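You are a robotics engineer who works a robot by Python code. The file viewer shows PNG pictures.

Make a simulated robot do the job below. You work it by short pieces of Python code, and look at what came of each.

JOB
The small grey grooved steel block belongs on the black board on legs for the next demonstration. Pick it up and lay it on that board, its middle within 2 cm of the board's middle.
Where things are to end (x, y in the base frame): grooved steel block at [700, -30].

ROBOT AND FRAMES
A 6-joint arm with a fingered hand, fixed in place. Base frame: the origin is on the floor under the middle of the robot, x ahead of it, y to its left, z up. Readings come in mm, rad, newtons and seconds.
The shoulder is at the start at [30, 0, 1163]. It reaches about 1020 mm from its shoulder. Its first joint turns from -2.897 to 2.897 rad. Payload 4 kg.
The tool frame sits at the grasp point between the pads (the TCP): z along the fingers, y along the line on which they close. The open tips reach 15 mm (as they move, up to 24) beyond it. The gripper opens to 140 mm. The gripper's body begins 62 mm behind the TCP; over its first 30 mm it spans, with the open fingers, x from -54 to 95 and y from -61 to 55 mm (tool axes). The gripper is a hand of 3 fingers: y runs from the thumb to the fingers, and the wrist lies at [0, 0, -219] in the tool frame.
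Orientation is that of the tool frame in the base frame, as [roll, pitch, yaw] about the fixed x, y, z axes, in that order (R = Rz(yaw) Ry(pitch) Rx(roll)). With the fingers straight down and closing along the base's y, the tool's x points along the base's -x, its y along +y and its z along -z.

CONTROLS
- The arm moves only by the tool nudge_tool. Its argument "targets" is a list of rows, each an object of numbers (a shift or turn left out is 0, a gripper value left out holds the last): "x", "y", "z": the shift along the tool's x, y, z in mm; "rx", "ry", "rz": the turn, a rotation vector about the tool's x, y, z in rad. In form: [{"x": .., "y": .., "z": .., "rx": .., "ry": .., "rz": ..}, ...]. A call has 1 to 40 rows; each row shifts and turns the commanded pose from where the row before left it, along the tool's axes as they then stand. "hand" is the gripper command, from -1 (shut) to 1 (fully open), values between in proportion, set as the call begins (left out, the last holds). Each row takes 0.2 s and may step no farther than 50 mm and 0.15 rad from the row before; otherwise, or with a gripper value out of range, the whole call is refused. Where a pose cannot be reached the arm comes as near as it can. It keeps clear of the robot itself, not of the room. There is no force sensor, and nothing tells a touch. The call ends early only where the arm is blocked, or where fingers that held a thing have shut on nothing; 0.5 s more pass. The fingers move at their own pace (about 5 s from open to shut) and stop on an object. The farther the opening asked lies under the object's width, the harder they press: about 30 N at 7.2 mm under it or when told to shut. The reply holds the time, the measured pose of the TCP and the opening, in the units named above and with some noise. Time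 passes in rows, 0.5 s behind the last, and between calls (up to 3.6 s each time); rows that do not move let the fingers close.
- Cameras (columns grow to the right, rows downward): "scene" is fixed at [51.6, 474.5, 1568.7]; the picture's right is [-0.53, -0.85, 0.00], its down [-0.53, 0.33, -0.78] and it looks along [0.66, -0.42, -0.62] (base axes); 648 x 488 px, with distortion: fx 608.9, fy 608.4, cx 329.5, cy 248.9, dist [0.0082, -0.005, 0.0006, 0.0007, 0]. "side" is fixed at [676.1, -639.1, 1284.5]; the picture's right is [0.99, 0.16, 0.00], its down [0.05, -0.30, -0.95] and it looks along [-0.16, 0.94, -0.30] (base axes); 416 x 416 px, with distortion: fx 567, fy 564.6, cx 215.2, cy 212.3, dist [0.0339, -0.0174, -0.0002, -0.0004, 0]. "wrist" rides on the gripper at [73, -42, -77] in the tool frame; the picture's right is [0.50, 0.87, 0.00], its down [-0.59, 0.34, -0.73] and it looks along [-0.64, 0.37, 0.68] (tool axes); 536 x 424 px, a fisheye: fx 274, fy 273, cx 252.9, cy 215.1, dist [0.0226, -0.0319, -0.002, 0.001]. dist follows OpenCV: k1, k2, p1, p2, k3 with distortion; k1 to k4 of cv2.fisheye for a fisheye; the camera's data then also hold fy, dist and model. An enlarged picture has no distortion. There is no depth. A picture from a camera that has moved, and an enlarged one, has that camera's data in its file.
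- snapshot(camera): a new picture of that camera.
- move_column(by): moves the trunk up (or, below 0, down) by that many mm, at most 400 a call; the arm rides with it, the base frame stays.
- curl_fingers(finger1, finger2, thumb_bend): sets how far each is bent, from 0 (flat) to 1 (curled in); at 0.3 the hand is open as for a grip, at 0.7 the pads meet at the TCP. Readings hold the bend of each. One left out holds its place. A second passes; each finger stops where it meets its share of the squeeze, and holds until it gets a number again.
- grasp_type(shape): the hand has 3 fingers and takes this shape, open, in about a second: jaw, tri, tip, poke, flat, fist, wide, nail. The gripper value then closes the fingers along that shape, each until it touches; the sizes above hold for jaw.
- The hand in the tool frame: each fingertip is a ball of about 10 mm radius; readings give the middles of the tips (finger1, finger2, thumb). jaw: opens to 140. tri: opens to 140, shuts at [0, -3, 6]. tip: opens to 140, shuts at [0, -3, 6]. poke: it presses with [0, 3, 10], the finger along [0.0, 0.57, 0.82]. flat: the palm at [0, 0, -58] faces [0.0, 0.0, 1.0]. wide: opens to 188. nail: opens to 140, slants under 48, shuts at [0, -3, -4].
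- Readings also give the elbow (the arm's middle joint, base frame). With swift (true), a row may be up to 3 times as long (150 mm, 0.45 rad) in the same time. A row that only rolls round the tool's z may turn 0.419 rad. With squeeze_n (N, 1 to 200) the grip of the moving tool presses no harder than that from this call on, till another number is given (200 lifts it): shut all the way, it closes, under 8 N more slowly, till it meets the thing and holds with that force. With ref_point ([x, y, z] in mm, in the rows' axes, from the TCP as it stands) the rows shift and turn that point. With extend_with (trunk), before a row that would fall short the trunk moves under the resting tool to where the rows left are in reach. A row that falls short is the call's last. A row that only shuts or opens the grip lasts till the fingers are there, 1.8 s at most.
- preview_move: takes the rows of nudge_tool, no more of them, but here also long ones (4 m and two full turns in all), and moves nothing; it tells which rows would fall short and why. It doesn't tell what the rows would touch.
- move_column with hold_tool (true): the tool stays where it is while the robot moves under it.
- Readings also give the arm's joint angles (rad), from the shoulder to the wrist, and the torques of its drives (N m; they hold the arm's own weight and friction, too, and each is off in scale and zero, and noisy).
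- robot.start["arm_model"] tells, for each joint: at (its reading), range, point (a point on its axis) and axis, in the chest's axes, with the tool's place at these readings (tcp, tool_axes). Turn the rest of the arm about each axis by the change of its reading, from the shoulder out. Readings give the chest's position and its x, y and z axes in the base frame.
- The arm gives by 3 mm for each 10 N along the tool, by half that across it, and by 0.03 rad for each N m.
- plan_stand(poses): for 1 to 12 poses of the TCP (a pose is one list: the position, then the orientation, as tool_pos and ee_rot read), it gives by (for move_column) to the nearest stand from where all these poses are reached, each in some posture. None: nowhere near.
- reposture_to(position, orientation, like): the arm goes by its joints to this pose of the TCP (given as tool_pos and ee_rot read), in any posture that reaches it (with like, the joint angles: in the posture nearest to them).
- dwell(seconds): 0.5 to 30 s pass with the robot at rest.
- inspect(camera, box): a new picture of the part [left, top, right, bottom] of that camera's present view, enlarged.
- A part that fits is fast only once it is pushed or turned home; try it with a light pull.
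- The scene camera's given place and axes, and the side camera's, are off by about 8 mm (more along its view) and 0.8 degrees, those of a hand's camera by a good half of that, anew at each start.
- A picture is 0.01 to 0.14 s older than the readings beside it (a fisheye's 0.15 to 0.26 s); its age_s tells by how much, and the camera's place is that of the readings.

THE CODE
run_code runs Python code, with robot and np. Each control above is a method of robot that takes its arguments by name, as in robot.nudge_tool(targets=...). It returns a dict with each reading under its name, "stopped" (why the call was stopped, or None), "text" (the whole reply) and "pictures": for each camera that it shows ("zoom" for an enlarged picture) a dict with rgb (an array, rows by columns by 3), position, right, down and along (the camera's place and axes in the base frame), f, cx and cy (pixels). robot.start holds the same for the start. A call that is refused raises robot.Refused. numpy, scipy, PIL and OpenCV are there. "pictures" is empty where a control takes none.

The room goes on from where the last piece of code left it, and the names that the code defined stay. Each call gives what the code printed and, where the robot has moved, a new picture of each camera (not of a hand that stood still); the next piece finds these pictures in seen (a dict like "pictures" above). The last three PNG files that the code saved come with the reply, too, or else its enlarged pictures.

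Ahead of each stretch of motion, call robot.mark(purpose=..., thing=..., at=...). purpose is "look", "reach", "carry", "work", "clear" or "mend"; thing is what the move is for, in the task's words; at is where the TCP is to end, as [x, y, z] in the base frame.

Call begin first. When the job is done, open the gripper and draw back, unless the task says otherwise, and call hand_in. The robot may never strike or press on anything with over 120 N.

Request:
begin()

```text
The code runs in /workdir/runs/start0.
clock: 0.0
tool_pos: [552.6, -191.0, 1236.3]
ee_rot: [3.141, 0.0, -3.14]
grip_width: 139.9
shape: jaw
bend: [0.3, 0.3, 0.3]
fingertips: [[70.6, 40.1, 6.6], [-70.1, 39.5, 6.4], [1.2, -79.6, 6.6]]
joint angles: [0.351, 0.347, 0.0, 1.719, 0.0, 1.571, -1.922]
joint torques: [1.71, -16.83, -1.11, -10.33, -0.19, -0.08, -0.01]
elbow: [146.0, -42.1, 1504.4]
trunk travel left (down, up): [-162.0, 428.0]
chest position: [-0.4, -0.1, 1161.5]
chest axes: [[1.0, 0.0002, -0.0002], [-0.0002, 1.0, 0.0], [0.0002, 0.0, 1.0]]
at 0 s; pictures: scene, wrist, side
```

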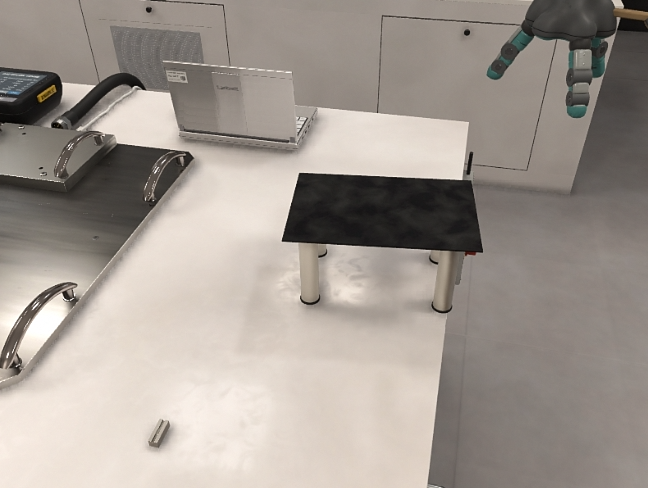

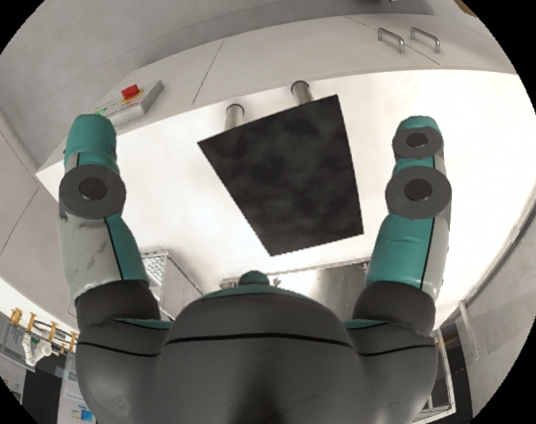

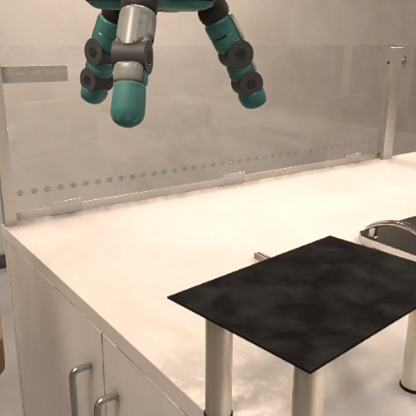

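```python
print({k:v for k,v in robot.start.items() if k not in('pictures',)})
for k,p in robot.start['pictures'].items():
    print(k,{a:b for a,b in p.items() if a!='rgb'})
z1=robot.inspect(camera='scene',box=[120,395,200,470])
print(z1['text'])
print({a:b for a,b in z1['pictures']['zoom'].items() if a!='rgb'}, z1['pictures']['zoom']['rgb'].shape)
z2=robot.inspect(camera='side',box=[230,225,300,295])
print({a:b for a,b in z2['pictures']['zoom'].items() if a!='rgb'}, z2['pictures']['zoom']['rgb'].shape)
```

```text
{'stopped': None, 'text': 'clock: 0.0\ntool_pos: [552.6, -191.0, 1236.3]\nee_rot: [3.141, 0.0, -3.14]\ngrip_width: 139.9\nshape: jaw\nbend: [0.3, 0.3, 0.3]\nfingertips: [[70.6, 40.1, 6.6], [-70.1, 39.5, 6.4], [1.2, -79.6, 6.6]]\njoint angles: [0.351, 0.347, 0.0, 1.719, 0.0, 1.571, -1.922]\njoint torques: [1.71, -16.83, -1.11, -10.33, -0.19, -0.08, -0.01]\nelbow: [146.0, -42.1, 1504.4]\ntrunk travel left (down, up): [-162.0, 428.0]\nchest position: [-0.4, -0.1, 1161.5]\nchest axes: [[1.0, 0.0002, -0.0002], [-0.0002, 1.0, 0.0], [0.0002, 0.0, 1.0]]', 'clock': 0.0, 'tool_pos': [552.6, -191.0, 1236.3], 'ee_rot': [3.141, 0.0, -3.14], 'grip_width': 139.9, 'shape': 'jaw', 'bend': [0.3, 0.3, 0.3], 'fingertips': [[70.6, 40.1, 6.6], [-70.1, 39.5, 6.4], [1.2, -79.6, 6.6]], 'joint angles': [0.351, 0.347, 0.0, 1.719, 0.0, 1.571, -1.922], 'joint torques': [1.71, -16.83, -1.11, -10.33, -0.19, -0.08, -0.01], 'elbow': [146.0, -42.1, 1504.4], 'trunk travel left (down, up)': [-162.0, 428.0], 'chest position': [-0.4, -0.1, 1161.5], 'chest axes': [[1.0, 0.0002, -0.0002], [-0.0002, 1.0, 0.0], [0.0002, 0.0, 1.0]], 'arm_model': {'at': [0.35011, 0.34767, 0.0, 1.7195, -0.00017, 1.5708, -1.92108], 'range': [[-2.86234, 2.86234], [-0.90757, 1.46608], [0.0, 0.0], [0.48869, 2.9147], [-2.86234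, 2.86234], [-2.00713, 2.00713], [-3.00197, 3.00197]], 'point': [[29.8, 0.0, -165.4], [29.7, 0.0, 0.3], [64.7, -12.7, 102.9], [146.1, -42.5, 342.5], [458.3, -156.5, 292.8], [552.2, -190.8, 292.8], [552.2, -190.8, 227.8]], 'axis': [[0.0002, 0.0, -1.0], [0.0, 0.0, 0.0], [0.0, 0.0, 0.0], [0.0, 0.0, 0.0], [0.9393, -0.343, 0.0002], [0.343, 0.9393, 0.0], [0.0002, -0.0001, -1.0]], 'slides': [False, False, False, False, False, False, False], 'tcp': [552.3, -190.8, 73.7], 'tool_axes': [[-1.0, -0.0002, -0.0002], [-0.0002, 1.0, -0.0001], [0.0002, -0.0001, -1.0]]}}
scene {'position': array([  51.6,  474.5, 1568.7]), 'right': array([-0.5311, -0.8473,  0.    ]), 'down': array([-0.5267,  0.3301, -0.7833]), 'along': array([ 0.6638, -0.416 , -0.6216]), 'f': 608.9, 'cx': 329.5, 'cy': 248.9, 'fy': 608.4, 'dist': array([ 0.0082, -0.005 ,  0.0006,  0.0007,  0.    ]), 'model': 'radial', 'age_s': 0.087}
wrist {'position': array([ 479.6, -233.9, 1313.9]), 'right': array([-4.993e-01,  8.665e-01, -2.000e-04]), 'down': array([0.5882, 0.3391, 0.7342]), 'along': array([ 0.6362,  0.3664, -0.6789]), 'f': 274.0, 'cx': 252.9, 'cy': 215.1, 'fy': 273.0, 'dist': array([ 0.0226, -0.0319, -0.002 ,  0.001 ]), 'model': 'fisheye', 'age_s': 0.249}
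side {'position': array([ 676.1, -639.1, 1284.5]), 'right': array([0.9865, 0.164 , 0.    ]), 'down': array([ 0.0495, -0.2979, -0.9533]), 'along': array([-0.1563,  0.9404, -0.302 ]), 'f': 567.0, 'cx': 215.2, 'cy': 212.3, 'fy': 564.6, 'dist': array([ 0.0339, -0.0174, -0.0002, -0.0004,  0.    ]), 'model': 'radial', 'age_s': 0.095}
6.51 times; it has an f, cx and cy of its own
{'position': array([  51.6,  474.5, 1568.7]), 'right': array([-0.5311, -0.8473,  0.    ]), 'down': array([-0.5267,  0.3301, -0.7833]), 'along': array([ 0.6638, -0.416 , -0.6216]), 'f': 3965.0, 'cx': 1426.6, 'cy': -950.8, 'age_s': 0.087} (488, 648, 3)
{'position': array([ 676.1, -639.1, 1284.5]), 'right': array([0.9865, 0.164 , 0.    ]), 'down': array([ 0.0495, -0.2979, -0.9533]), 'along': array([-0.1563,  0.9404, -0.302 ]), 'f': 3353.8, 'cx': -86.5, 'cy': -75.3, 'age_s': 0.095} (416, 416, 3)
at 0 s; pictures: 002_zoom.png, 003_zoom.png
```

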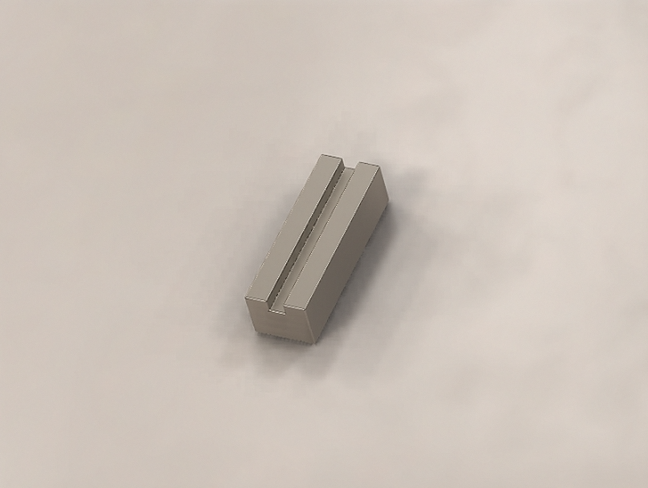

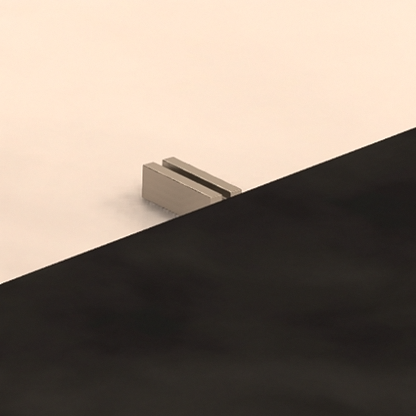

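```python
import cv2
from PIL import Image
def ray(p,u,v):
    f=p['f'];fy=p.get('fy',f)
    K=np.array([[f,0,p['cx']],[0,fy,p['cy']],[0,0,1.]])
    pt=np.array([[[u,v]]],float)
    m=p.get('model')
    if m=='fisheye': x,y=cv2.fisheye.undistortPoints(pt,K,np.array(p['dist'],float))[0,0]
    elif m=='radial': x,y=cv2.undistortPoints(pt,K,np.array(p['dist'],float))[0,0]
    else: x,y=(u-p['cx'])/f,(v-p['cy'])/fy
    d=x*np.array(p['right'])+y*np.array(p['down'])+np.array(p['along'])
    return np.array(p['position'],float),d/np.linalg.norm(d)
def tri(rs):
    A=np.zeros((3,3));b=np.zeros(3)
    for o,d in rs:
        M=np.eye(3)-np.outer(d,d);A+=M;b+=M@o
    X=np.linalg.solve(A,b)
    return X.round(1),[round(float(np.linalg.norm(np.cross(X-o,d))),1) for o,d in rs]
def onz(r,z):
    o,d=r;return (o+d*(z-o[2])/d[2]).round(1)
def proj(p,X):
    q=np.array(X,float)-p['position']
    c=np.array([q@p['right'],q@p['down'],q@p['along']])
    f=p['f'];fy=p.get('fy',f)
    K=np.array([[f,0,p['cx']],[0,fy,p['cy']],[0,0,1.]])
    m=p.get('model')
    if m=='fisheye': return cv2.fisheye.projectPoints(c.reshape(1,1,3),np.zeros(3),np.zeros(3),K,np.array(p['dist'],float))[0][0,0]
    return cv2.projectPoints(c.reshape(1,1,3),np.zeros(3),np.zeros(3),K,np.array(p['dist'],float) if m else None)[0][0,0]
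S,W,D=[robot.start['pictures'][k] for k in('scene','wrist','side')]
Z1=z1['pictures']['zoom'];Z2=z2['pictures']['zoom']
print('block near right',tri([ray(Z1,306,308),ray(Z2,143,165)]))
print('block near left',tri([ray(Z1,245.5,296.5),ray(Z2,173,157)]))
print('block far left',tri([ray(Z1,322,154.5),ray(Z2,242,190)]))
print('board')
print(tri([ray(S,282,240),ray(D,331,236),ray(W,364,234)]),tri([ray(S,282,240),ray(D,331,236)]))
print(tri([ray(S,483,252),ray(D,167,297),ray(W,338,94)]),tri([ray(S,483,252),ray(D,167,297)]))
print(tri([ray(S,471,180),ray(D,310,372),ray(W,197,142)]),tri([ray(S,471,180),ray(D,310,372)]))
print(tri([ray(S,299,173),ray(W,271,256)]))
z3=robot.inspect(camera='scene',box=[270,150,500,325])
z4=robot.inspect(camera='side',box=[150,150,416,416])
z5=robot.inspect(camera='wrist',box=[170,60,400,270])
```

```text
block near right (array([578. , 416.8, 863.1]), [1.7, 1.7])
block near left (array([587.3, 426.3, 862.9]), [1.7, 1.7])
block far left (array([612.6, 400.9, 862.6]), [1.7, 1.7])
board
(array([ 712.7,  146.1, 1003.6]), [0.6, 2.4, 1.8]) (array([ 713.5,  146. , 1004.1]), [1.5, 1.5])
(array([ 529.5,  -88.7, 1006.7]), [3.9, 1.3, 2.7]) (array([ 528.8,  -89.9, 1006.1]), [2.5, 2.5])
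(array([ 683.7, -206.3, 1006.4]), [3.6, 3.4, 4.1]) (array([ 685.8, -211. , 1007.1]), [1.3, 1.3])
(array([ 862.7,   28.4, 1003.1]), [3.0, 3.0])
at 0 s; pictures: 004_zoom.png, 005_zoom.png, 006_zoom.png
```

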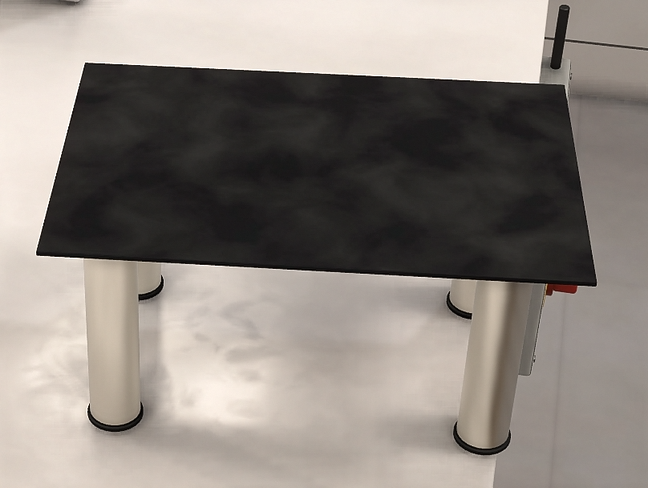

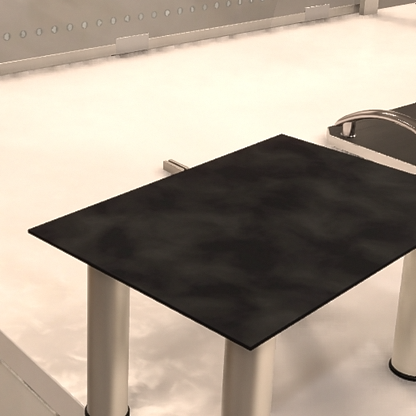

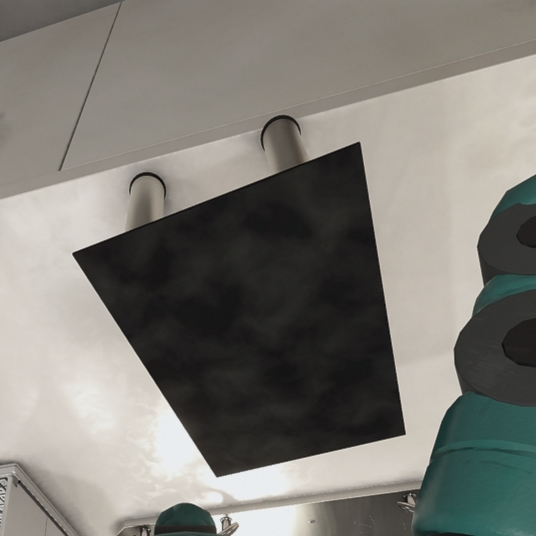

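```python
c=[onz(ray(Z1,*uv),863) for uv in[(245.5,296.5),(306,308),(379.5,166),(322,154.5)]]
print(c,np.mean(c,0))
for i in range(4):
    d=c[(i+1)%4]-c[i];print(np.linalg.norm(d),np.degrees(np.arctan2(d[1],d[0])))
for h in (8,10,11,12,13,14):
    print(h,proj(Z1,c[1]-[0,0,h]),proj(Z1,c[0]-[0,0,h]),proj(Z1,c[2]-[0,0,h]),proj(Z2,np.array([578,416.8,863.1-h]))-proj(Z2,[578,416.8,863.1]))
Z3,Z4,Z5=[z['pictures']['zoom'] for z in(z3,z4,z5)]
B=[tri([ray(Z3,37,252),ray(Z4,282,134),ray(Z5,405.5,434)]),tri([ray(Z3,596,282),ray(Z4,28,230),ray(Z5,360,143)]),tri([ray(Z3,564,85),ray(Z4,251,347),ray(Z5,72.5,254)]),tri([ray(Z3,85,63),ray(Z5,217,477)])]
print(B,np.mean([b[0] for b in B],0))
```

```text
[array([585.2, 425.9, 863. ]), array([576. , 416.3, 863. ]), array([601. , 391.3, 863. ]), array([610.3, 400.6, 863. ])] [593.125 408.525 863.   ]
13.296616110875735 -133.78112476486893
35.35533905932738 -45.0
13.15218613006976 45.00000000000018
35.6384623686263 134.77263698900938
8 [312.84435145 330.27427485] [252.6146678  318.83814627] [385.69561398 188.49305138] [-0.47899976 21.96003547]
10 [314.53872612 335.92651508] [254.39606393 324.49315981] [387.22852072 194.17334266] [-0.59843207 27.43548254]
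11 [315.38398167 338.74619096] [255.28473623 327.31423581] [387.99328223 197.00721902] [-0.65810072 30.17102818]
12 [316.22795326 341.56158374] [256.17206211 330.13103761] [388.75691916 199.83692817] [-0.71773774 32.90512343]
13 [317.07064384 344.37270317] [257.05804462 332.94357492] [389.51943399 202.66247928] [-0.77734314 35.63776944]
14 [317.9120563  347.17955897] [257.94268681 335.75185743] [390.28082918 205.4838815 ] [-0.83691696 38.36896736]
[(array([ 711.9,  146.5, 1003.7]), [0.7, 2.4, 1.7]), (array([ 530.3,  -88.9, 1007.4]), [3.8, 1.1, 2.9]), (array([ 684. , -205.9, 1006.4]), [4.0, 3.5, 4.0]), (array([ 862.6,   28.5, 1004.9]), [2.0, 2.0])] [ 697.2   -29.95 1005.6 ]
at 0 s; pictures: none, as the robot has not moved
```

```python
from scipy.spatial.transform import Rotation as Rot
from scipy.interpolate import CubicSpline
print('glass',onz(ray(D,15,224),850),onz(ray(D,385,160),850))
print('plate',onz(ray(S,22,380),850),onz(ray(S,193,163),850))
def Rdown(a):  # fingers down, turned by a about base z from the start orientation
    return Rot.from_euler('z',a)*Rot.from_matrix(np.diag([-1.,1,-1]))
def rows_for(p0,R0,pts,Rs):
    rows=[];p=np.array(p0,float);R=R0
    for q,Rq in zip(pts,Rs):
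        d=R.inv().apply(np.array(q)-p);w=(R.inv()*Rq).as_rotvec()
        rows.append(dict(x=float(d[0]),y=float(d[1]),z=float(d[2]),rx=float(w[0]),ry=float(w[1]),rz=float(w[2])))
        p=np.array(q,float);R=Rq
    return rows
def bez(ctrl,n,R0,R1,ramp=0.25):
    from math import comb
    ctrl=np.array(ctrl,float);k=len(ctrl)-1;t=np.linspace(0,1,600)
    P=sum(comb(k,i)*(t**i*(1-t)**(k-i))[:,None]*ctrl[i] for i in range(k+1))
    s=np.r_[0,np.cumsum(np.linalg.norm(np.diff(P,axis=0),axis=1))]
    u=(np.arange(n)+.5)/n;v=np.minimum(1,np.minimum(u,1-u)/ramp);f=np.cumsum(v)/v.sum()
    pts=np.stack([np.interp(f*s[-1],s,P[:,j]) for j in range(3)],1)
    w=(R0.inv()*R1).as_rotvec()
    return pts,[R0*Rot.from_rotvec(w*x) for x in f]
p0=np.array(robot.start['tool_pos']);R0=Rdown(0);Rg=Rdown(-np.pi/4)
hover=np.array([596,411,925.])
pts,Rs=bez([p0,[575,150,1236],[596,411,1170],hover],24,R0,Rg)
rows=rows_for(p0,R0,pts,Rs)
print(pts.round(0),max(np.linalg.norm([r['x'],r['y'],r['z']]) for r in rows))
print(robot.preview_move(targets=rows)['text'])
```

```text
glass [ -2.  544.9 850. ] [ 947.7 1425.8  850. ]
plate [796.2 549.4 850. ] [1257.3   91.   850. ]
[[ 553. -187. 1236.]
 [ 554. -177. 1236.]
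 [ 555. -159. 1236.]
 [ 556. -135. 1236.]
 [ 558. -103. 1235.]
 [ 561.  -65. 1233.]
 [ 564.  -23. 1230.]
 [ 567.   19. 1226.]
 [ 570.   61. 1220.]
 [ 573.  103. 1213.]
 [ 576.  144. 1204.]
 [ 579.  184. 1192.]
 [ 582.  224. 1178.]
 [ 585.  262. 1161.]
 [ 587.  299. 1139.]
 [ 590.  332. 1114.]
 [ 592.  360. 1083.]
 [ 594.  383. 1047.]
 [ 595.  398. 1012.]
 [ 596.  406.  981.]
 [ 596.  409.  957.]
 [ 596.  411.  939.]
 [ 596.  411.  929.]
 [ 596.  411.  925.]] 42.228674915331304
every row is in reach
fingertips at the last pose, as now bent (base frame): [[575.0, 489.0, 918.0], [674.0, 390.0, 918.0], [539.0, 355.0, 918.0]]
at 0 s; pictures: scene, wrist, side
```

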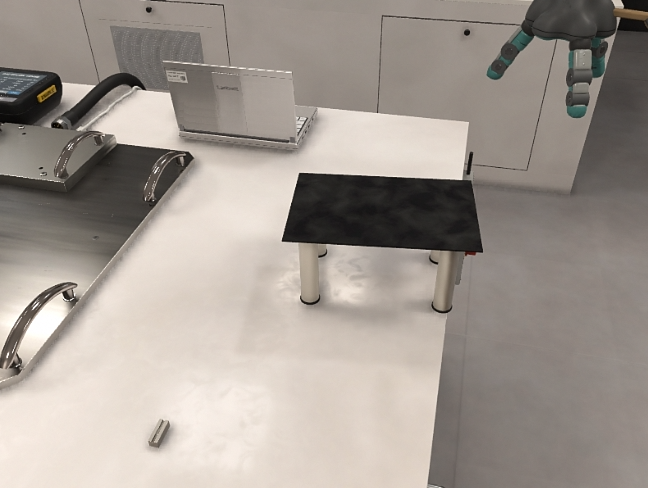

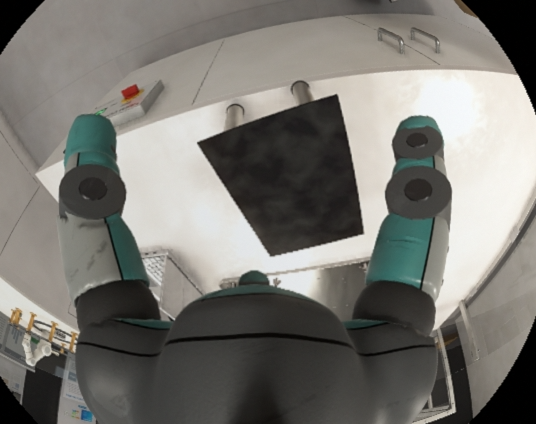

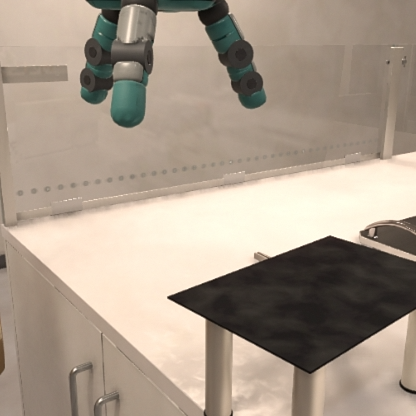

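```python
robot.mark(purpose='reach',thing='grooved steel block',at=hover.tolist())
r=robot.grasp_type(shape='nail')
print(r['text'])
r=robot.nudge_tool(targets=rows,hand=-1+2*26/140)
print(r['text'])
cmd=hover.copy()
```

```text
clock: 0.9
tool_pos: [552.6, -191.1, 1236.3]
ee_rot: [3.141, 0.0, -3.14]
grip_width: 139.9
shape: nail
bend: [0.3, 0.3, 0.3]
fingertips: [[70.6, 40.1, 6.6], [-70.1, 39.5, 6.4], [1.2, -79.6, 6.6]]
joint angles: [0.351, 0.347, 0.0, 1.719, 0.0, 1.571, -1.922]
joint torques: [1.44, -17.12, -1.01, -10.31, -0.17, -0.08, -0.02]
elbow: [146.0, -42.1, 1504.4]
trunk travel left (down, up): [-162.0, 428.0]
chest position: [-0.4, -0.1, 1161.5]
chest axes: [[1.0, 0.0, -0.0002], [0.0, 1.0, 0.0], [0.0002, 0.0, 1.0]]
clock: 6.2
tool_pos: [596.2, 412.9, 923.6]
ee_rot: [-3.141, 0.001, 2.358]
grip_width: 26.8
shape: nail
bend: [0.73, 0.73, 0.57]
fingertips: [[19.8, 11.8, -4.7], [-20.6, 12.3, -5.4], [0.4, -23.3, -4.7]]
joint angles: [-0.628, 1.086, 0.0, 2.169, 0.0, 1.573, -0.159]
joint torques: [1.54, -26.15, -1.5, -9.11, -0.11, -0.06, 0.01]
elbow: [288.9, 188.2, 1330.2]
joints allow a turn about the tool's z of: [3.142, -2.793]
trunk travel left (down, up): [-162.0, 428.0]
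chest position: [-0.4, 0.2, 1161.5]
chest axes: [[1.0, 0.0, -0.0003], [0.0, 1.0, -0.0002], [0.0003, 0.0002, 1.0]]
at 6 s; pictures: scene, wrist, side
```

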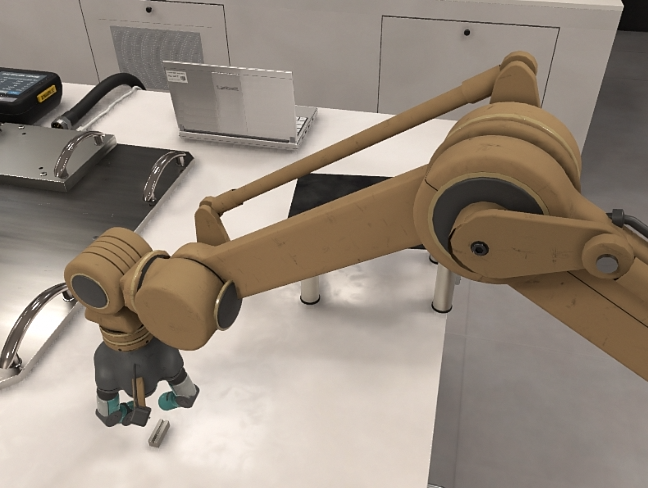

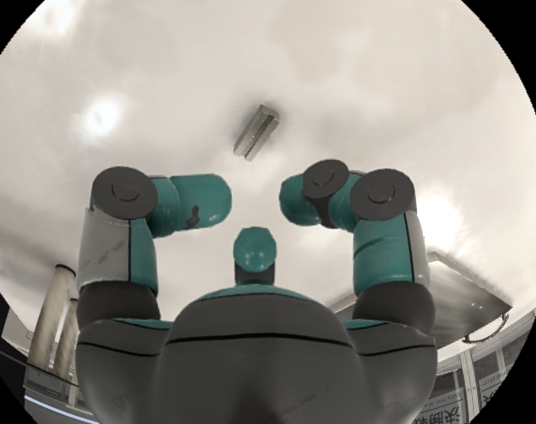

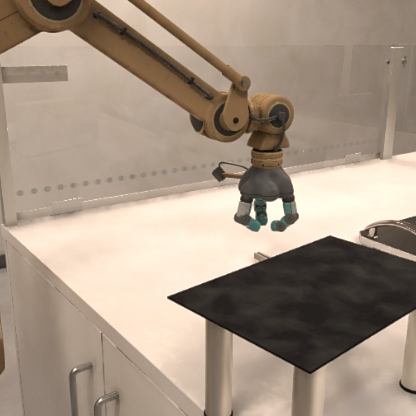

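```python
a=robot.inspect(camera='wrist',box=[205,85,305,175]);A=a['pictures']['zoom']
b=robot.inspect(camera='scene',box=[85,365,215,460]);Bz=b['pictures']['zoom']
c_=robot.inspect(camera='side',box=[220,185,310,275]);C=c_['pictures']['zoom']
print(a['text']);print({k:v for k,v in A.items() if k!='rgb'})
W1=seen['wrist'];r1=r
```

```text
4.91 times; it has an f, cx and cy of its own
{'position': array([ 514.1,  433.7, 1000.9]), 'right': array([ 0.2562,  0.9666, -0.0017]), 'down': array([ 0.6574, -0.173 ,  0.7334]), 'along': array([ 0.7087, -0.189 , -0.6797]), 'f': 1345.9, 'cx': 256.2, 'cy': 717.8, 'age_s': 0.255}
at 6 s; pictures: 012_zoom.png, 013_zoom.png, 014_zoom.png
```

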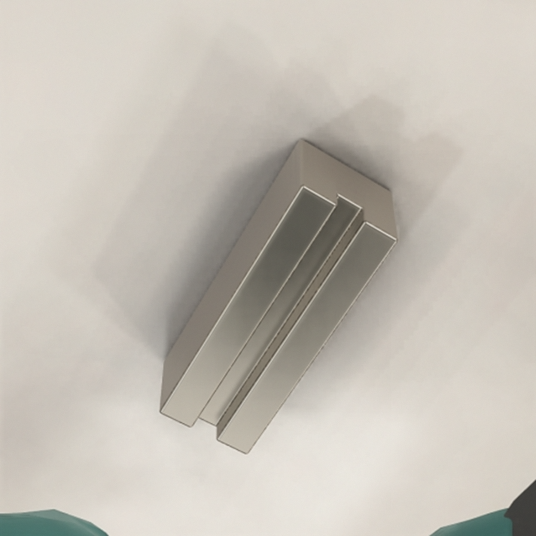

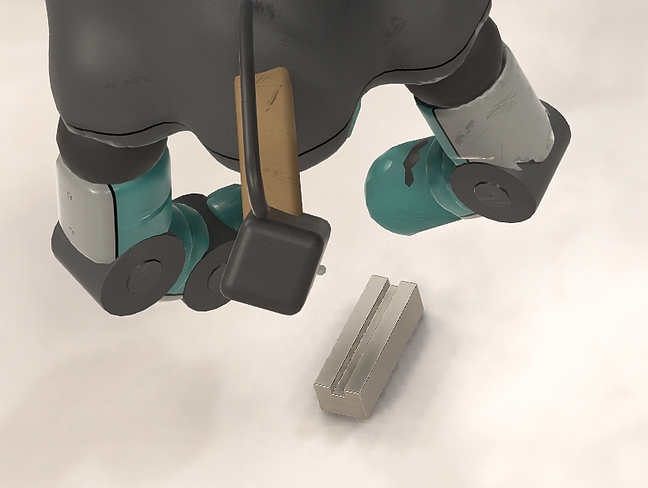

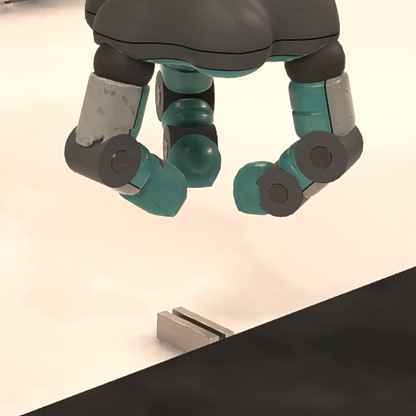

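```python
wc=[(397,238.5),(303,186),(160,412),(246,454)]
cw=[onz(ray(A,*uv),863) for uv in wc];print(cw,np.mean(cw,0))
for i in range(4):
    d=cw[(i+1)%4]-cw[i];print(np.linalg.norm(d).round(1),np.degrees(np.arctan2(d[1],d[0])).round(1))
print(tri([ray(A,303,186),ray(Z2,143,165)]),tri([ray(A,397,238.5),ray(Z2,173,157)]))
def tips(r):
    R=Rot.from_euler('xyz',r['ee_rot']);return R.apply(np.array(r['fingertips']))+np.array(r['tool_pos'])
s=robot.snapshot(camera='wrist');print(s['text'])
T=tips(r1);print(T)
aw=robot.inspect(camera='wrist',box=[165,145,345,285]);AW=aw['pictures']['zoom']
def draw(p,T,name,sc=2):
    im=cv2.resize(np.ascontiguousarray(p['rgb']),None,fx=sc,fy=sc,interpolation=cv2.INTER_CUBIC)
    for t in T:
        uv=proj(p,t);rad=p['f']*10/((t-p['position'])@p['along']);print(name,uv.round(1),round(rad,1))
        cc=tuple(int(round((x+.5)*sc-.5)) for x in uv)
        cv2.circle(im,cc,int(rad*sc),(255,0,0),1);cv2.circle(im,cc,2,(255,0,0),-1)
    Image.fromarray(im).save(name)
draw(AW,T,'w.png');draw(Bz,T,'s.png');draw(C,T,'d.png')
```

```text
[array([587.6, 429.9, 863. ]), array([579.2, 421.3, 863. ]), array([602.3, 398. , 863. ]), array([610.9, 406.5, 863. ])] [595.    413.925 863.   ]
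12.0 -134.3
32.8 -45.2
12.1 44.7
33.0 134.9
(array([579.2, 421.2, 862.6]), [0.3, 0.3]) (array([588.1, 429.9, 862.4]), [0.2, 0.2])
taken
[[590.50145882 435.23960155 928.27320352]
 [619.47280165 407.07910543 929.01330671]
 [579.46946266 396.68232669 928.31340565]]
w.png [419.2 243.5] 74.7
w.png [269.3 395. ] 59.9
w.png [119.1 239.2] 75.1
s.png [223.7 233.9] 39.4
s.png [293.6 108.1] 37.9
s.png [384.7 197.9] 38.9
d.png [190.4 161.4] 23.1
d.png [253.3 184. ] 23.7
d.png [156.2 188.5] 23.8
at 6 s; pictures: w.png, s.png, d.png
```

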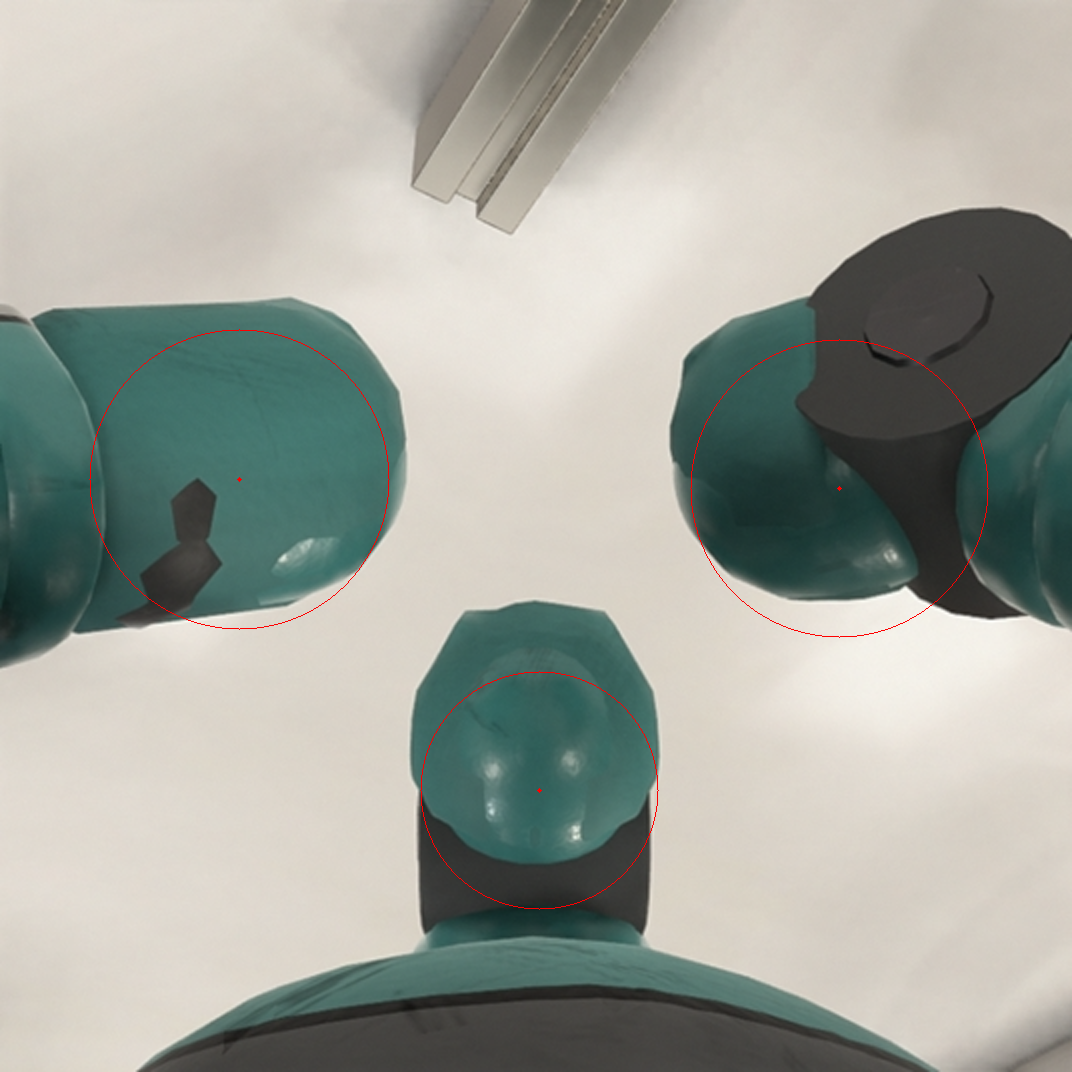

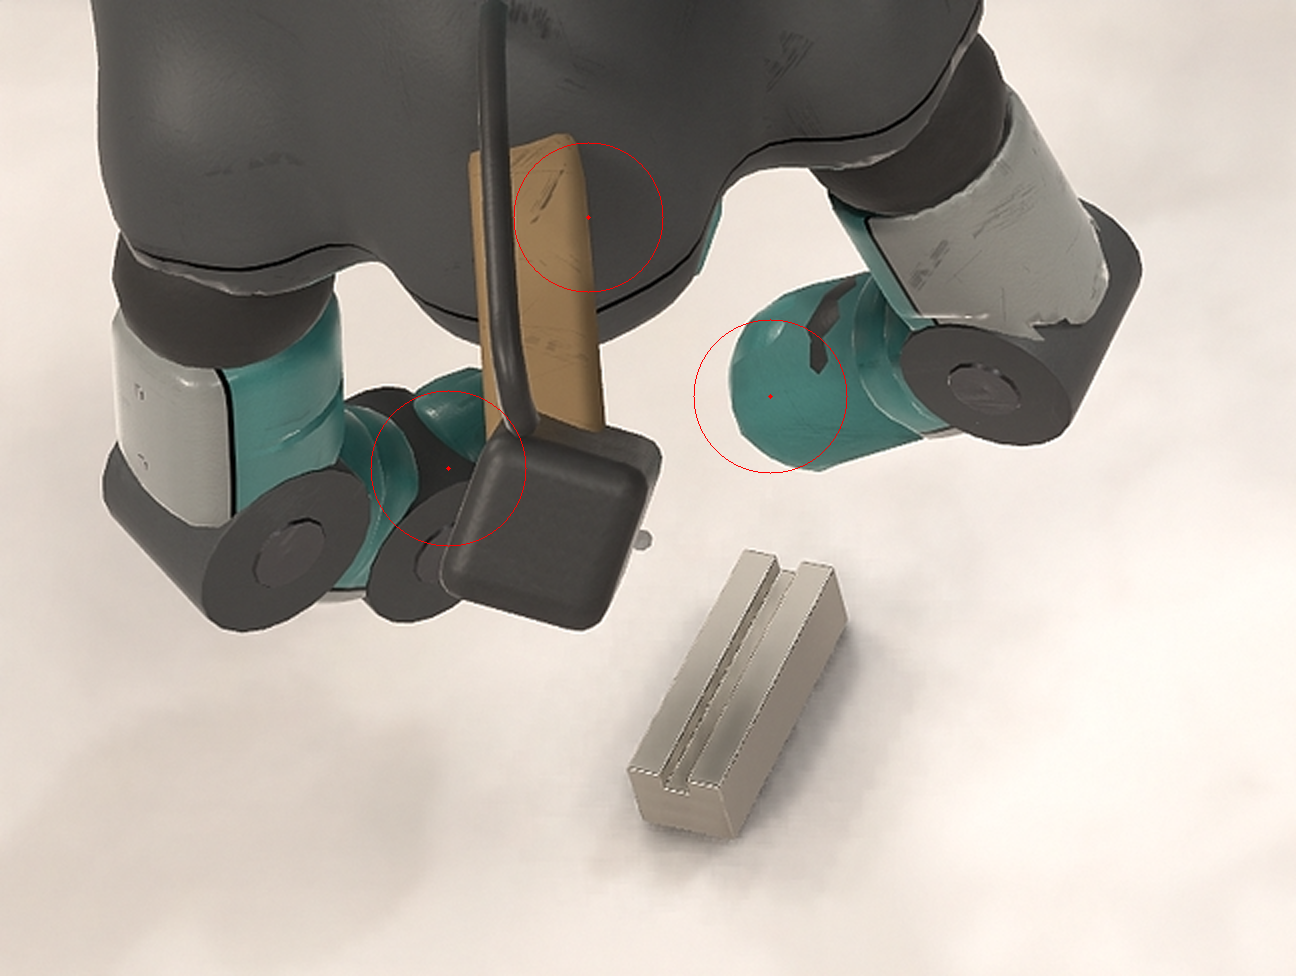

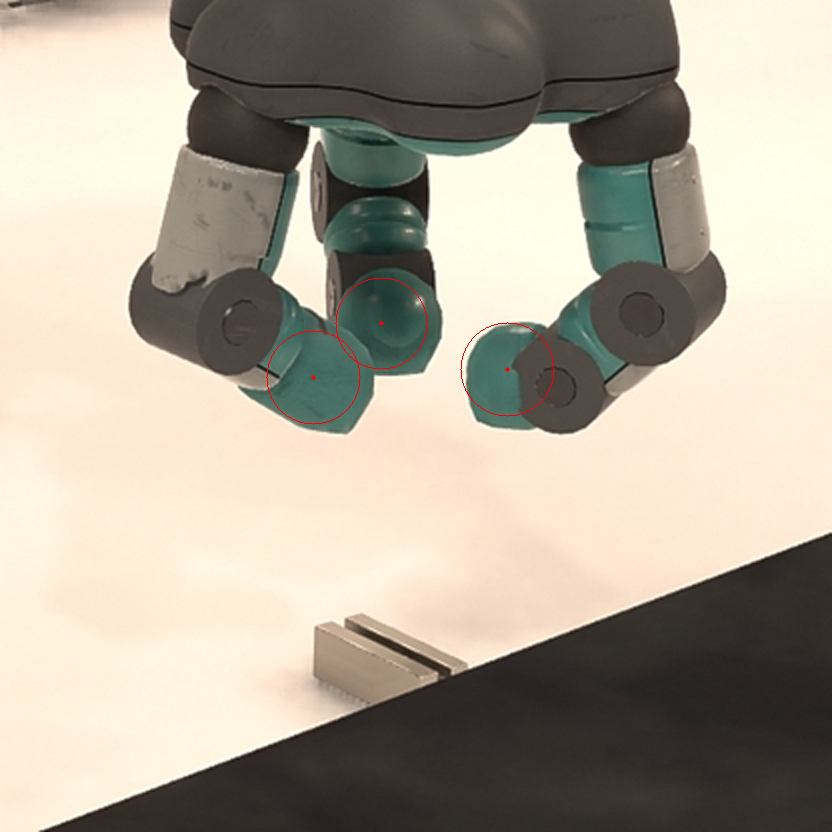

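```python
e=robot.inspect(camera='wrist',box=[85,150,165,230]);E=e['pictures']['zoom']
f_=robot.inspect(camera='wrist',box=[295,130,425,260]);F=f_['pictures']['zoom']
Image.fromarray(np.hstack([E['rgb'],F['rgb']])).save('a.png')
def crop(p,box,sc):
    l,t,r_,b=box;return cv2.resize(np.ascontiguousarray(p['rgb'][t:b,l:r_]),None,fx=sc,fy=sc,interpolation=cv2.INTER_CUBIC)
Image.fromarray(np.hstack([crop(W,(50,105,140,225),6),crop(W,(375,105,465,225),6)])).save('b.png')
Image.fromarray(crop(D,(70,20,280,140),5)).save('c.png')
```

```text
at 6 s; pictures: a.png, b.png, c.png
```

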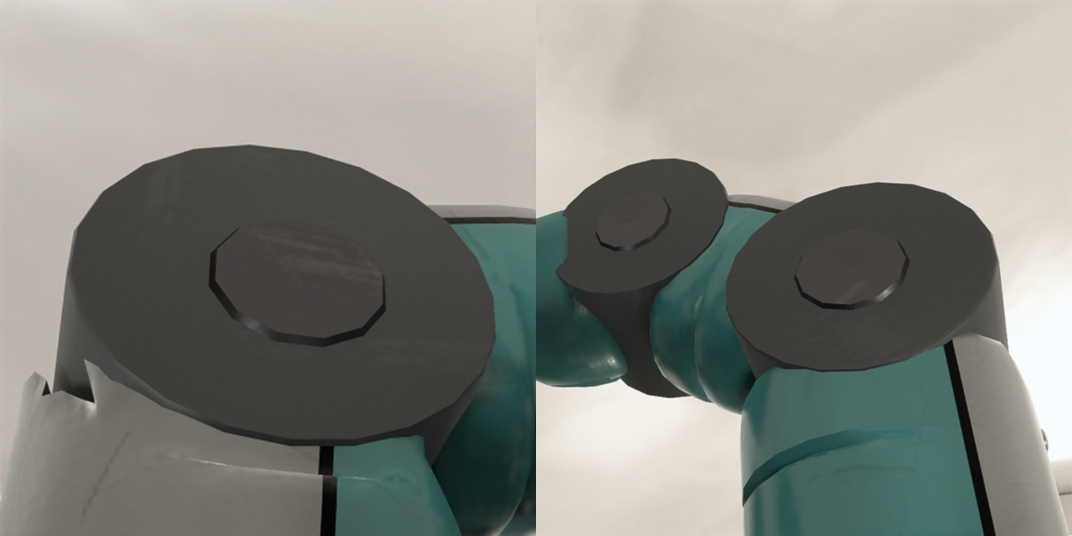

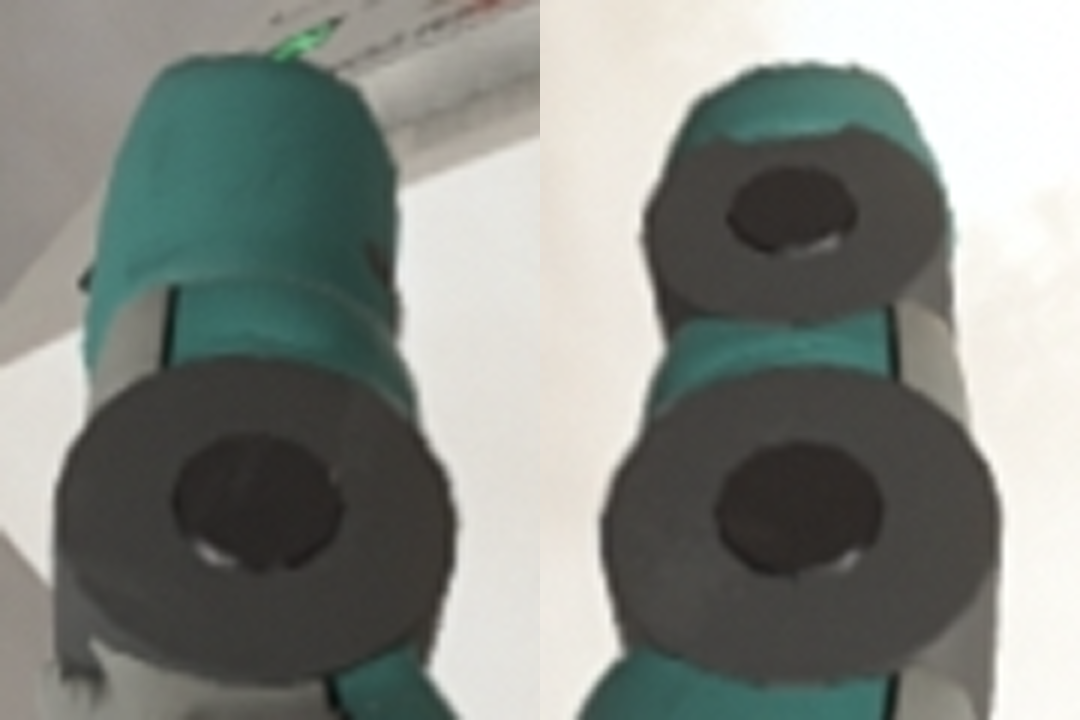

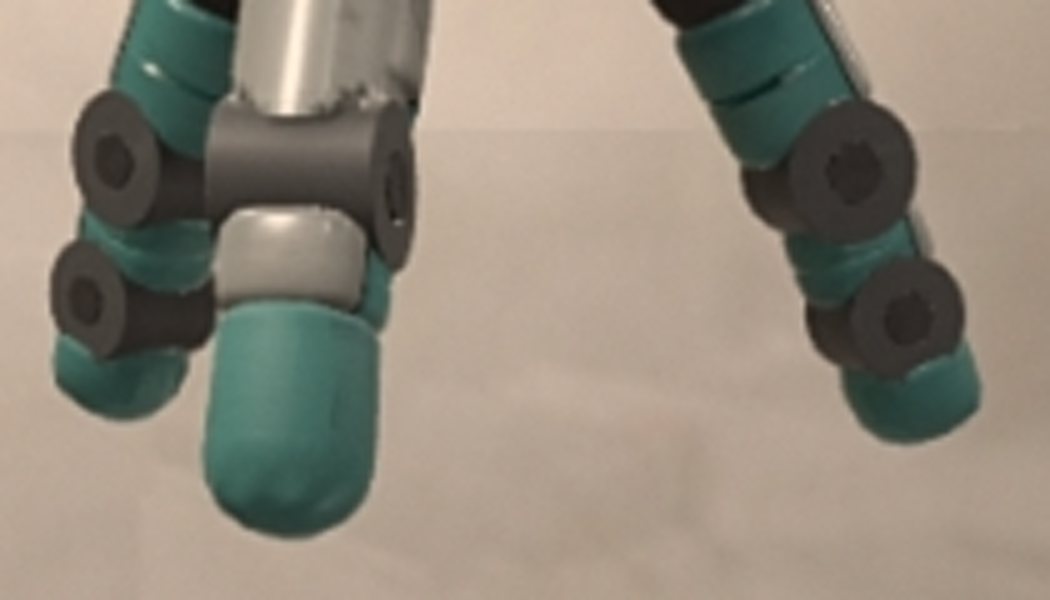

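```python
from scipy.optimize import least_squares
def pose(r): return np.array(r['tool_pos']),Rot.from_euler('xyz',r['ee_rot'])
P0,P1=pose(robot.start),pose(r1)
def un(x,y,l,t,sc): return ((x+.5)/sc-.5+l,(y+.5)/sc-.5+t)
ang={'f1':np.radians(29.6),'f2':np.radians(150.6),'th':np.radians(-89.2)}
ang={'f1':np.radians(30),'f2':np.radians(150),'th':np.radians(-90)}
obs=[] # cam, pic, wristpose, point spec, uv, sigma px
def cap(f,sg,key,P): return ('cap',f,sg,key,P)
obs+=[('s',Bz,None,cap('th',1,'t1',P1),(492.5,193.5),1.5),('w',E,P1,cap('th',1,'t1',P1),(300,279),5),('d',C,None,cap('th',-1,'t1',P1),(119,161),1),
('s',Bz,None,cap('f1',-1,'a1',P1),(145,276.5),1.5),('w',F,P1,cap('f1',-1,'a1',P1),(850-536,267),4),('d',C,None,cap('f2',1,'a1',P1),(320.5,157),1),
('w',F,P1,cap('f1',-1,'b1',P1),(632-536,219),4),('d',C,None,cap('f2',1,'b1',P1),(278,193.5),1),
('w',W,P0,cap('th',1,'t0',P0),un(259,496,50,105,6),1),('d',D,None,cap('th',-1,'t0',P0),un(397,187,70,20,5),.7),
('w',W,P0,cap('f1',-1,'a0',P0),un(799-540,503,375,105,6),1),('d',D,None,cap('f1',-1,'a0',P0),un(113,160,70,20,5),.5),('d',D,None,cap('f2',1,'a0',P0),un(855,171,70,20,5),.5),
('w',W,P0,cap('f1',-1,'b0',P0),un(792-540,207,375,105,6),1),('d',D,None,cap('f1',-1,'b0',P0),un(85,299,70,20,5),.5),('d',D,None,cap('f2',1,'b0',P0),un(909,318,70,20,5),.5)]
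# block corners: (along sign [+ = far], across sign [+ = +y side], top?)
for k,uv in [((-1,1,1),(245.5,296.5)),((-1,-1,1),(306,308)),((1,-1,1),(379.5,166)),((1,1,1),(322,154.5)),((-1,-1,0),(314,344)),((-1,1,0),(255,332))]: obs.append(('s',Z1,None,('blk',)+k,uv,1.2))
for k,uv in [((-1,-1,1),(143,165)),((-1,1,1),(173,157)),((1,1,1),(242,190)),((-1,-1,0),(142.5,198))]: obs.append(('d',Z2,None,('blk',)+k,uv,1.2))
for k,uv in [((-1,1,1),(397,238.5)),((-1,-1,1),(303,186)),((1,-1,1),(160,412)),((1,1,1),(246,454)),((-1,-1,0),(302,138)),((-1,1,0),(390,189))]: obs.append(('w',A,P1,('blk',)+k,uv,1.5))
for i,(a_,b_,c2) in enumerate([((37,252),(282,134),(405.5,434)),((596,282),(28,230),(360,143)),((564,85),(251,347),(72.5,254)),((85,63),None,(217,477))]):
    obs.append(('s',Z3,None,('brd',i),a_,1.2));obs.append(('w',Z5,P0,('brd',i),c2,1.5))
    if b_: obs.append(('d',Z4,None,('brd',i),b_,1))
keys=['t1','a1','b1','t0','a0','b0']
x0=np.r_[np.zeros(18),[595,412,862,-np.pi/4,35,13,12],[50,-25,50,-25,35,-5,65,-30,65,-30,75,-10],[12,12,11],np.array([b[0][:2] for b in B]).ravel(),1005]
def corr(x,cam,p,P):
    i={'s':0,'d':6,'w':12}[cam];dt,dr=x[i:i+3],x[i+3:i+6]
    if cam=='w': dt=P[1].apply(dt);dr=P[1].apply(dr)
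    q=dict(p);Rr=Rot.from_rotvec(dr);q['position']=p['position']+dt
    for k in('right','down','along'): q[k]=Rr.apply(np.array(p[k]))
    return q
def point(x,s):
    if s[0]=='blk':
        cx,cy,zt,th,L,Wd,H=x[18:25];u=np.array([np.cos(th),np.sin(th),0]);v=np.array([-np.sin(th),np.cos(th),0])
        return np.array([cx,cy,zt-H*(1-s[3])])+u*s[1]*L/2+v*s[2]*Wd/2
    if s[0]=='brd': return np.r_[x[40+2*s[1]:42+2*s[1]],x[48]]
    _,f,sg,key,P=s;j=keys.index(key);rr,zz=x[25+2*j:27+2*j];w=x[37+j%3];a=ang[f]
    return P[0]+P[1].apply([rr*np.cos(a)-sg*w*np.sin(a),rr*np.sin(a)+sg*w*np.cos(a),zz])
def res(x):
    o=[(proj(corr(x,c,p,P),point(x,s))-np.array(uv))/sg for c,p,P,s,uv,sg in obs]
    pr=x[:18]/np.r_[[6]*3,[.009]*3,[6]*3,[.009]*3,[3.5]*3,[.005]*3]
    return np.r_[np.concatenate(o),pr]
sol=least_squares(res,x0,x_scale='jac');X=sol.x
sd=np.sqrt(np.diag(np.linalg.inv(sol.jac.T@sol.jac)))
np.set_printoptions(suppress=True,precision=3,linewidth=150)
print('cams',X[:18]);print('block',X[18:25],sd[18:25]);print('caps',X[25:40]);print('board',X[40:48].reshape(4,2),X[40:48].reshape(4,2).mean(0),X[48],sd[48]);print(sol.fun.round(1))
```

```text
cams [ 0.981  3.603 -8.37   0.002 -0.003  0.001 -4.017  3.117 -7.357  0.002 -0.007  0.     6.359 -3.098 -5.356  0.    -0.001 -0.002]
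block [595.005 414.624 857.197  -0.786  35.637  13.01   12.236] [1.425 1.298 2.805 0.004 0.18  0.127 0.244]
caps [ 54.627 -20.981  53.949 -20.249  36.21   -1.53   64.449 -25.256  65.778 -25.321  76.37   -2.031  11.157  10.317   9.52 ]
board [[ 710.773  153.703]
 [ 528.85   -83.766]
 [ 685.082 -203.582]
 [ 866.937   34.263]] [697.911 -24.845] 999.1765665092645 2.835827226450715
[-0.   0.4 -0.3 -0.   0.6 -0.1 -0.2 -0.1 -0.2 -0.3 -0.  -0.1  0.2 -0.1 -0.2 -0.  -0.   0.3 -0.4  0.3  0.1 -0.1  0.1 -0.  -0.1 -0.1 -0.  -0.1  0.2
  0.1  0.2 -0.2  0.1  0.1 -1.4  0.8 -0.5 -0.2 -0.1 -0.3  0.8 -0.1  1.4 -0.4  0.3  0.1 -0.1  0.1 -0.4 -0.4 -0.1  0.5  0.2  0.3  0.2 -0.8  0.   0.3
  0.  -0.1 -0.5 -0.3  0.4  0.9 -0.1 -0.5 -0.  -0.  -0.4 -0.5 -0.1  0.4 -0.4 -0.1  0.1 -0.1 -0.1  0.2  0.1 -0.  -0.   0.2  0.  -0.1  0.1 -0.   0.2
  0.6 -1.4  0.3 -0.3  0.1 -0.7  0.5 -1.2  0.2 -0.8  0.   1.8 -0.9 -1.5  0.1 -0.3 -0.4]
at 6 s; pictures: none, as the robot has not moved
```

```python
def line(r,goal,n,**kw):
    p=np.array(r['tool_pos']);pts,Rs=bez([p,goal],n,Rg,Rg,ramp=.35)
    return robot.nudge_tool(targets=rows_for(p,Rg,pts,Rs),**kw)
robot.mark(purpose='reach',thing='grooved steel block',at=[598.7,418.3,856])
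r=line(r1,[598.7,418.3,878],5,hand=-1+2*40/140);r2=r
print(r['text'])
a=robot.inspect(camera='wrist',box=[165,95,345,275]);A2=a['pictures']['zoom']
b=robot.inspect(camera='scene',box=[95,385,225,480]);B2=b['pictures']['zoom']
c_=robot.inspect(camera='side',box=[220,195,310,285]);C2=c_['pictures']['zoom']
```

```text
clock: 7.6
tool_pos: [598.2, 415.8, 878.3]
ee_rot: [-3.139, 0.001, 2.36]
grip_width: 40.8
shape: nail
bend: [0.7, 0.7, 0.52]
fingertips: [[26.4, 15.2, -4.4], [-25.9, 14.3, -4.6], [0.6, -30.6, -5.6]]
joint angles: [-0.632, 1.182, 0.0, 2.218, 0.0, 1.573, -0.157]
joint torques: [1.3, -26.65, -1.4, -8.99, -0.1, 0.0, 0.02]
elbow: [302.6, 200.0, 1300.8]
joints allow a turn about the tool's z of: [3.142, -2.793]
trunk travel left (down, up): [-162.0, 428.0]
chest position: [-0.4, 0.2, 1161.5]
chest axes: [[1.0, 0.0, -0.0003], [0.0, 1.0, -0.0003], [0.0003, 0.0003, 1.0]]
at 8 s; pictures: scene, wrist, side, 020_zoom.png, 021_zoom.png, 022_zoom.png
```

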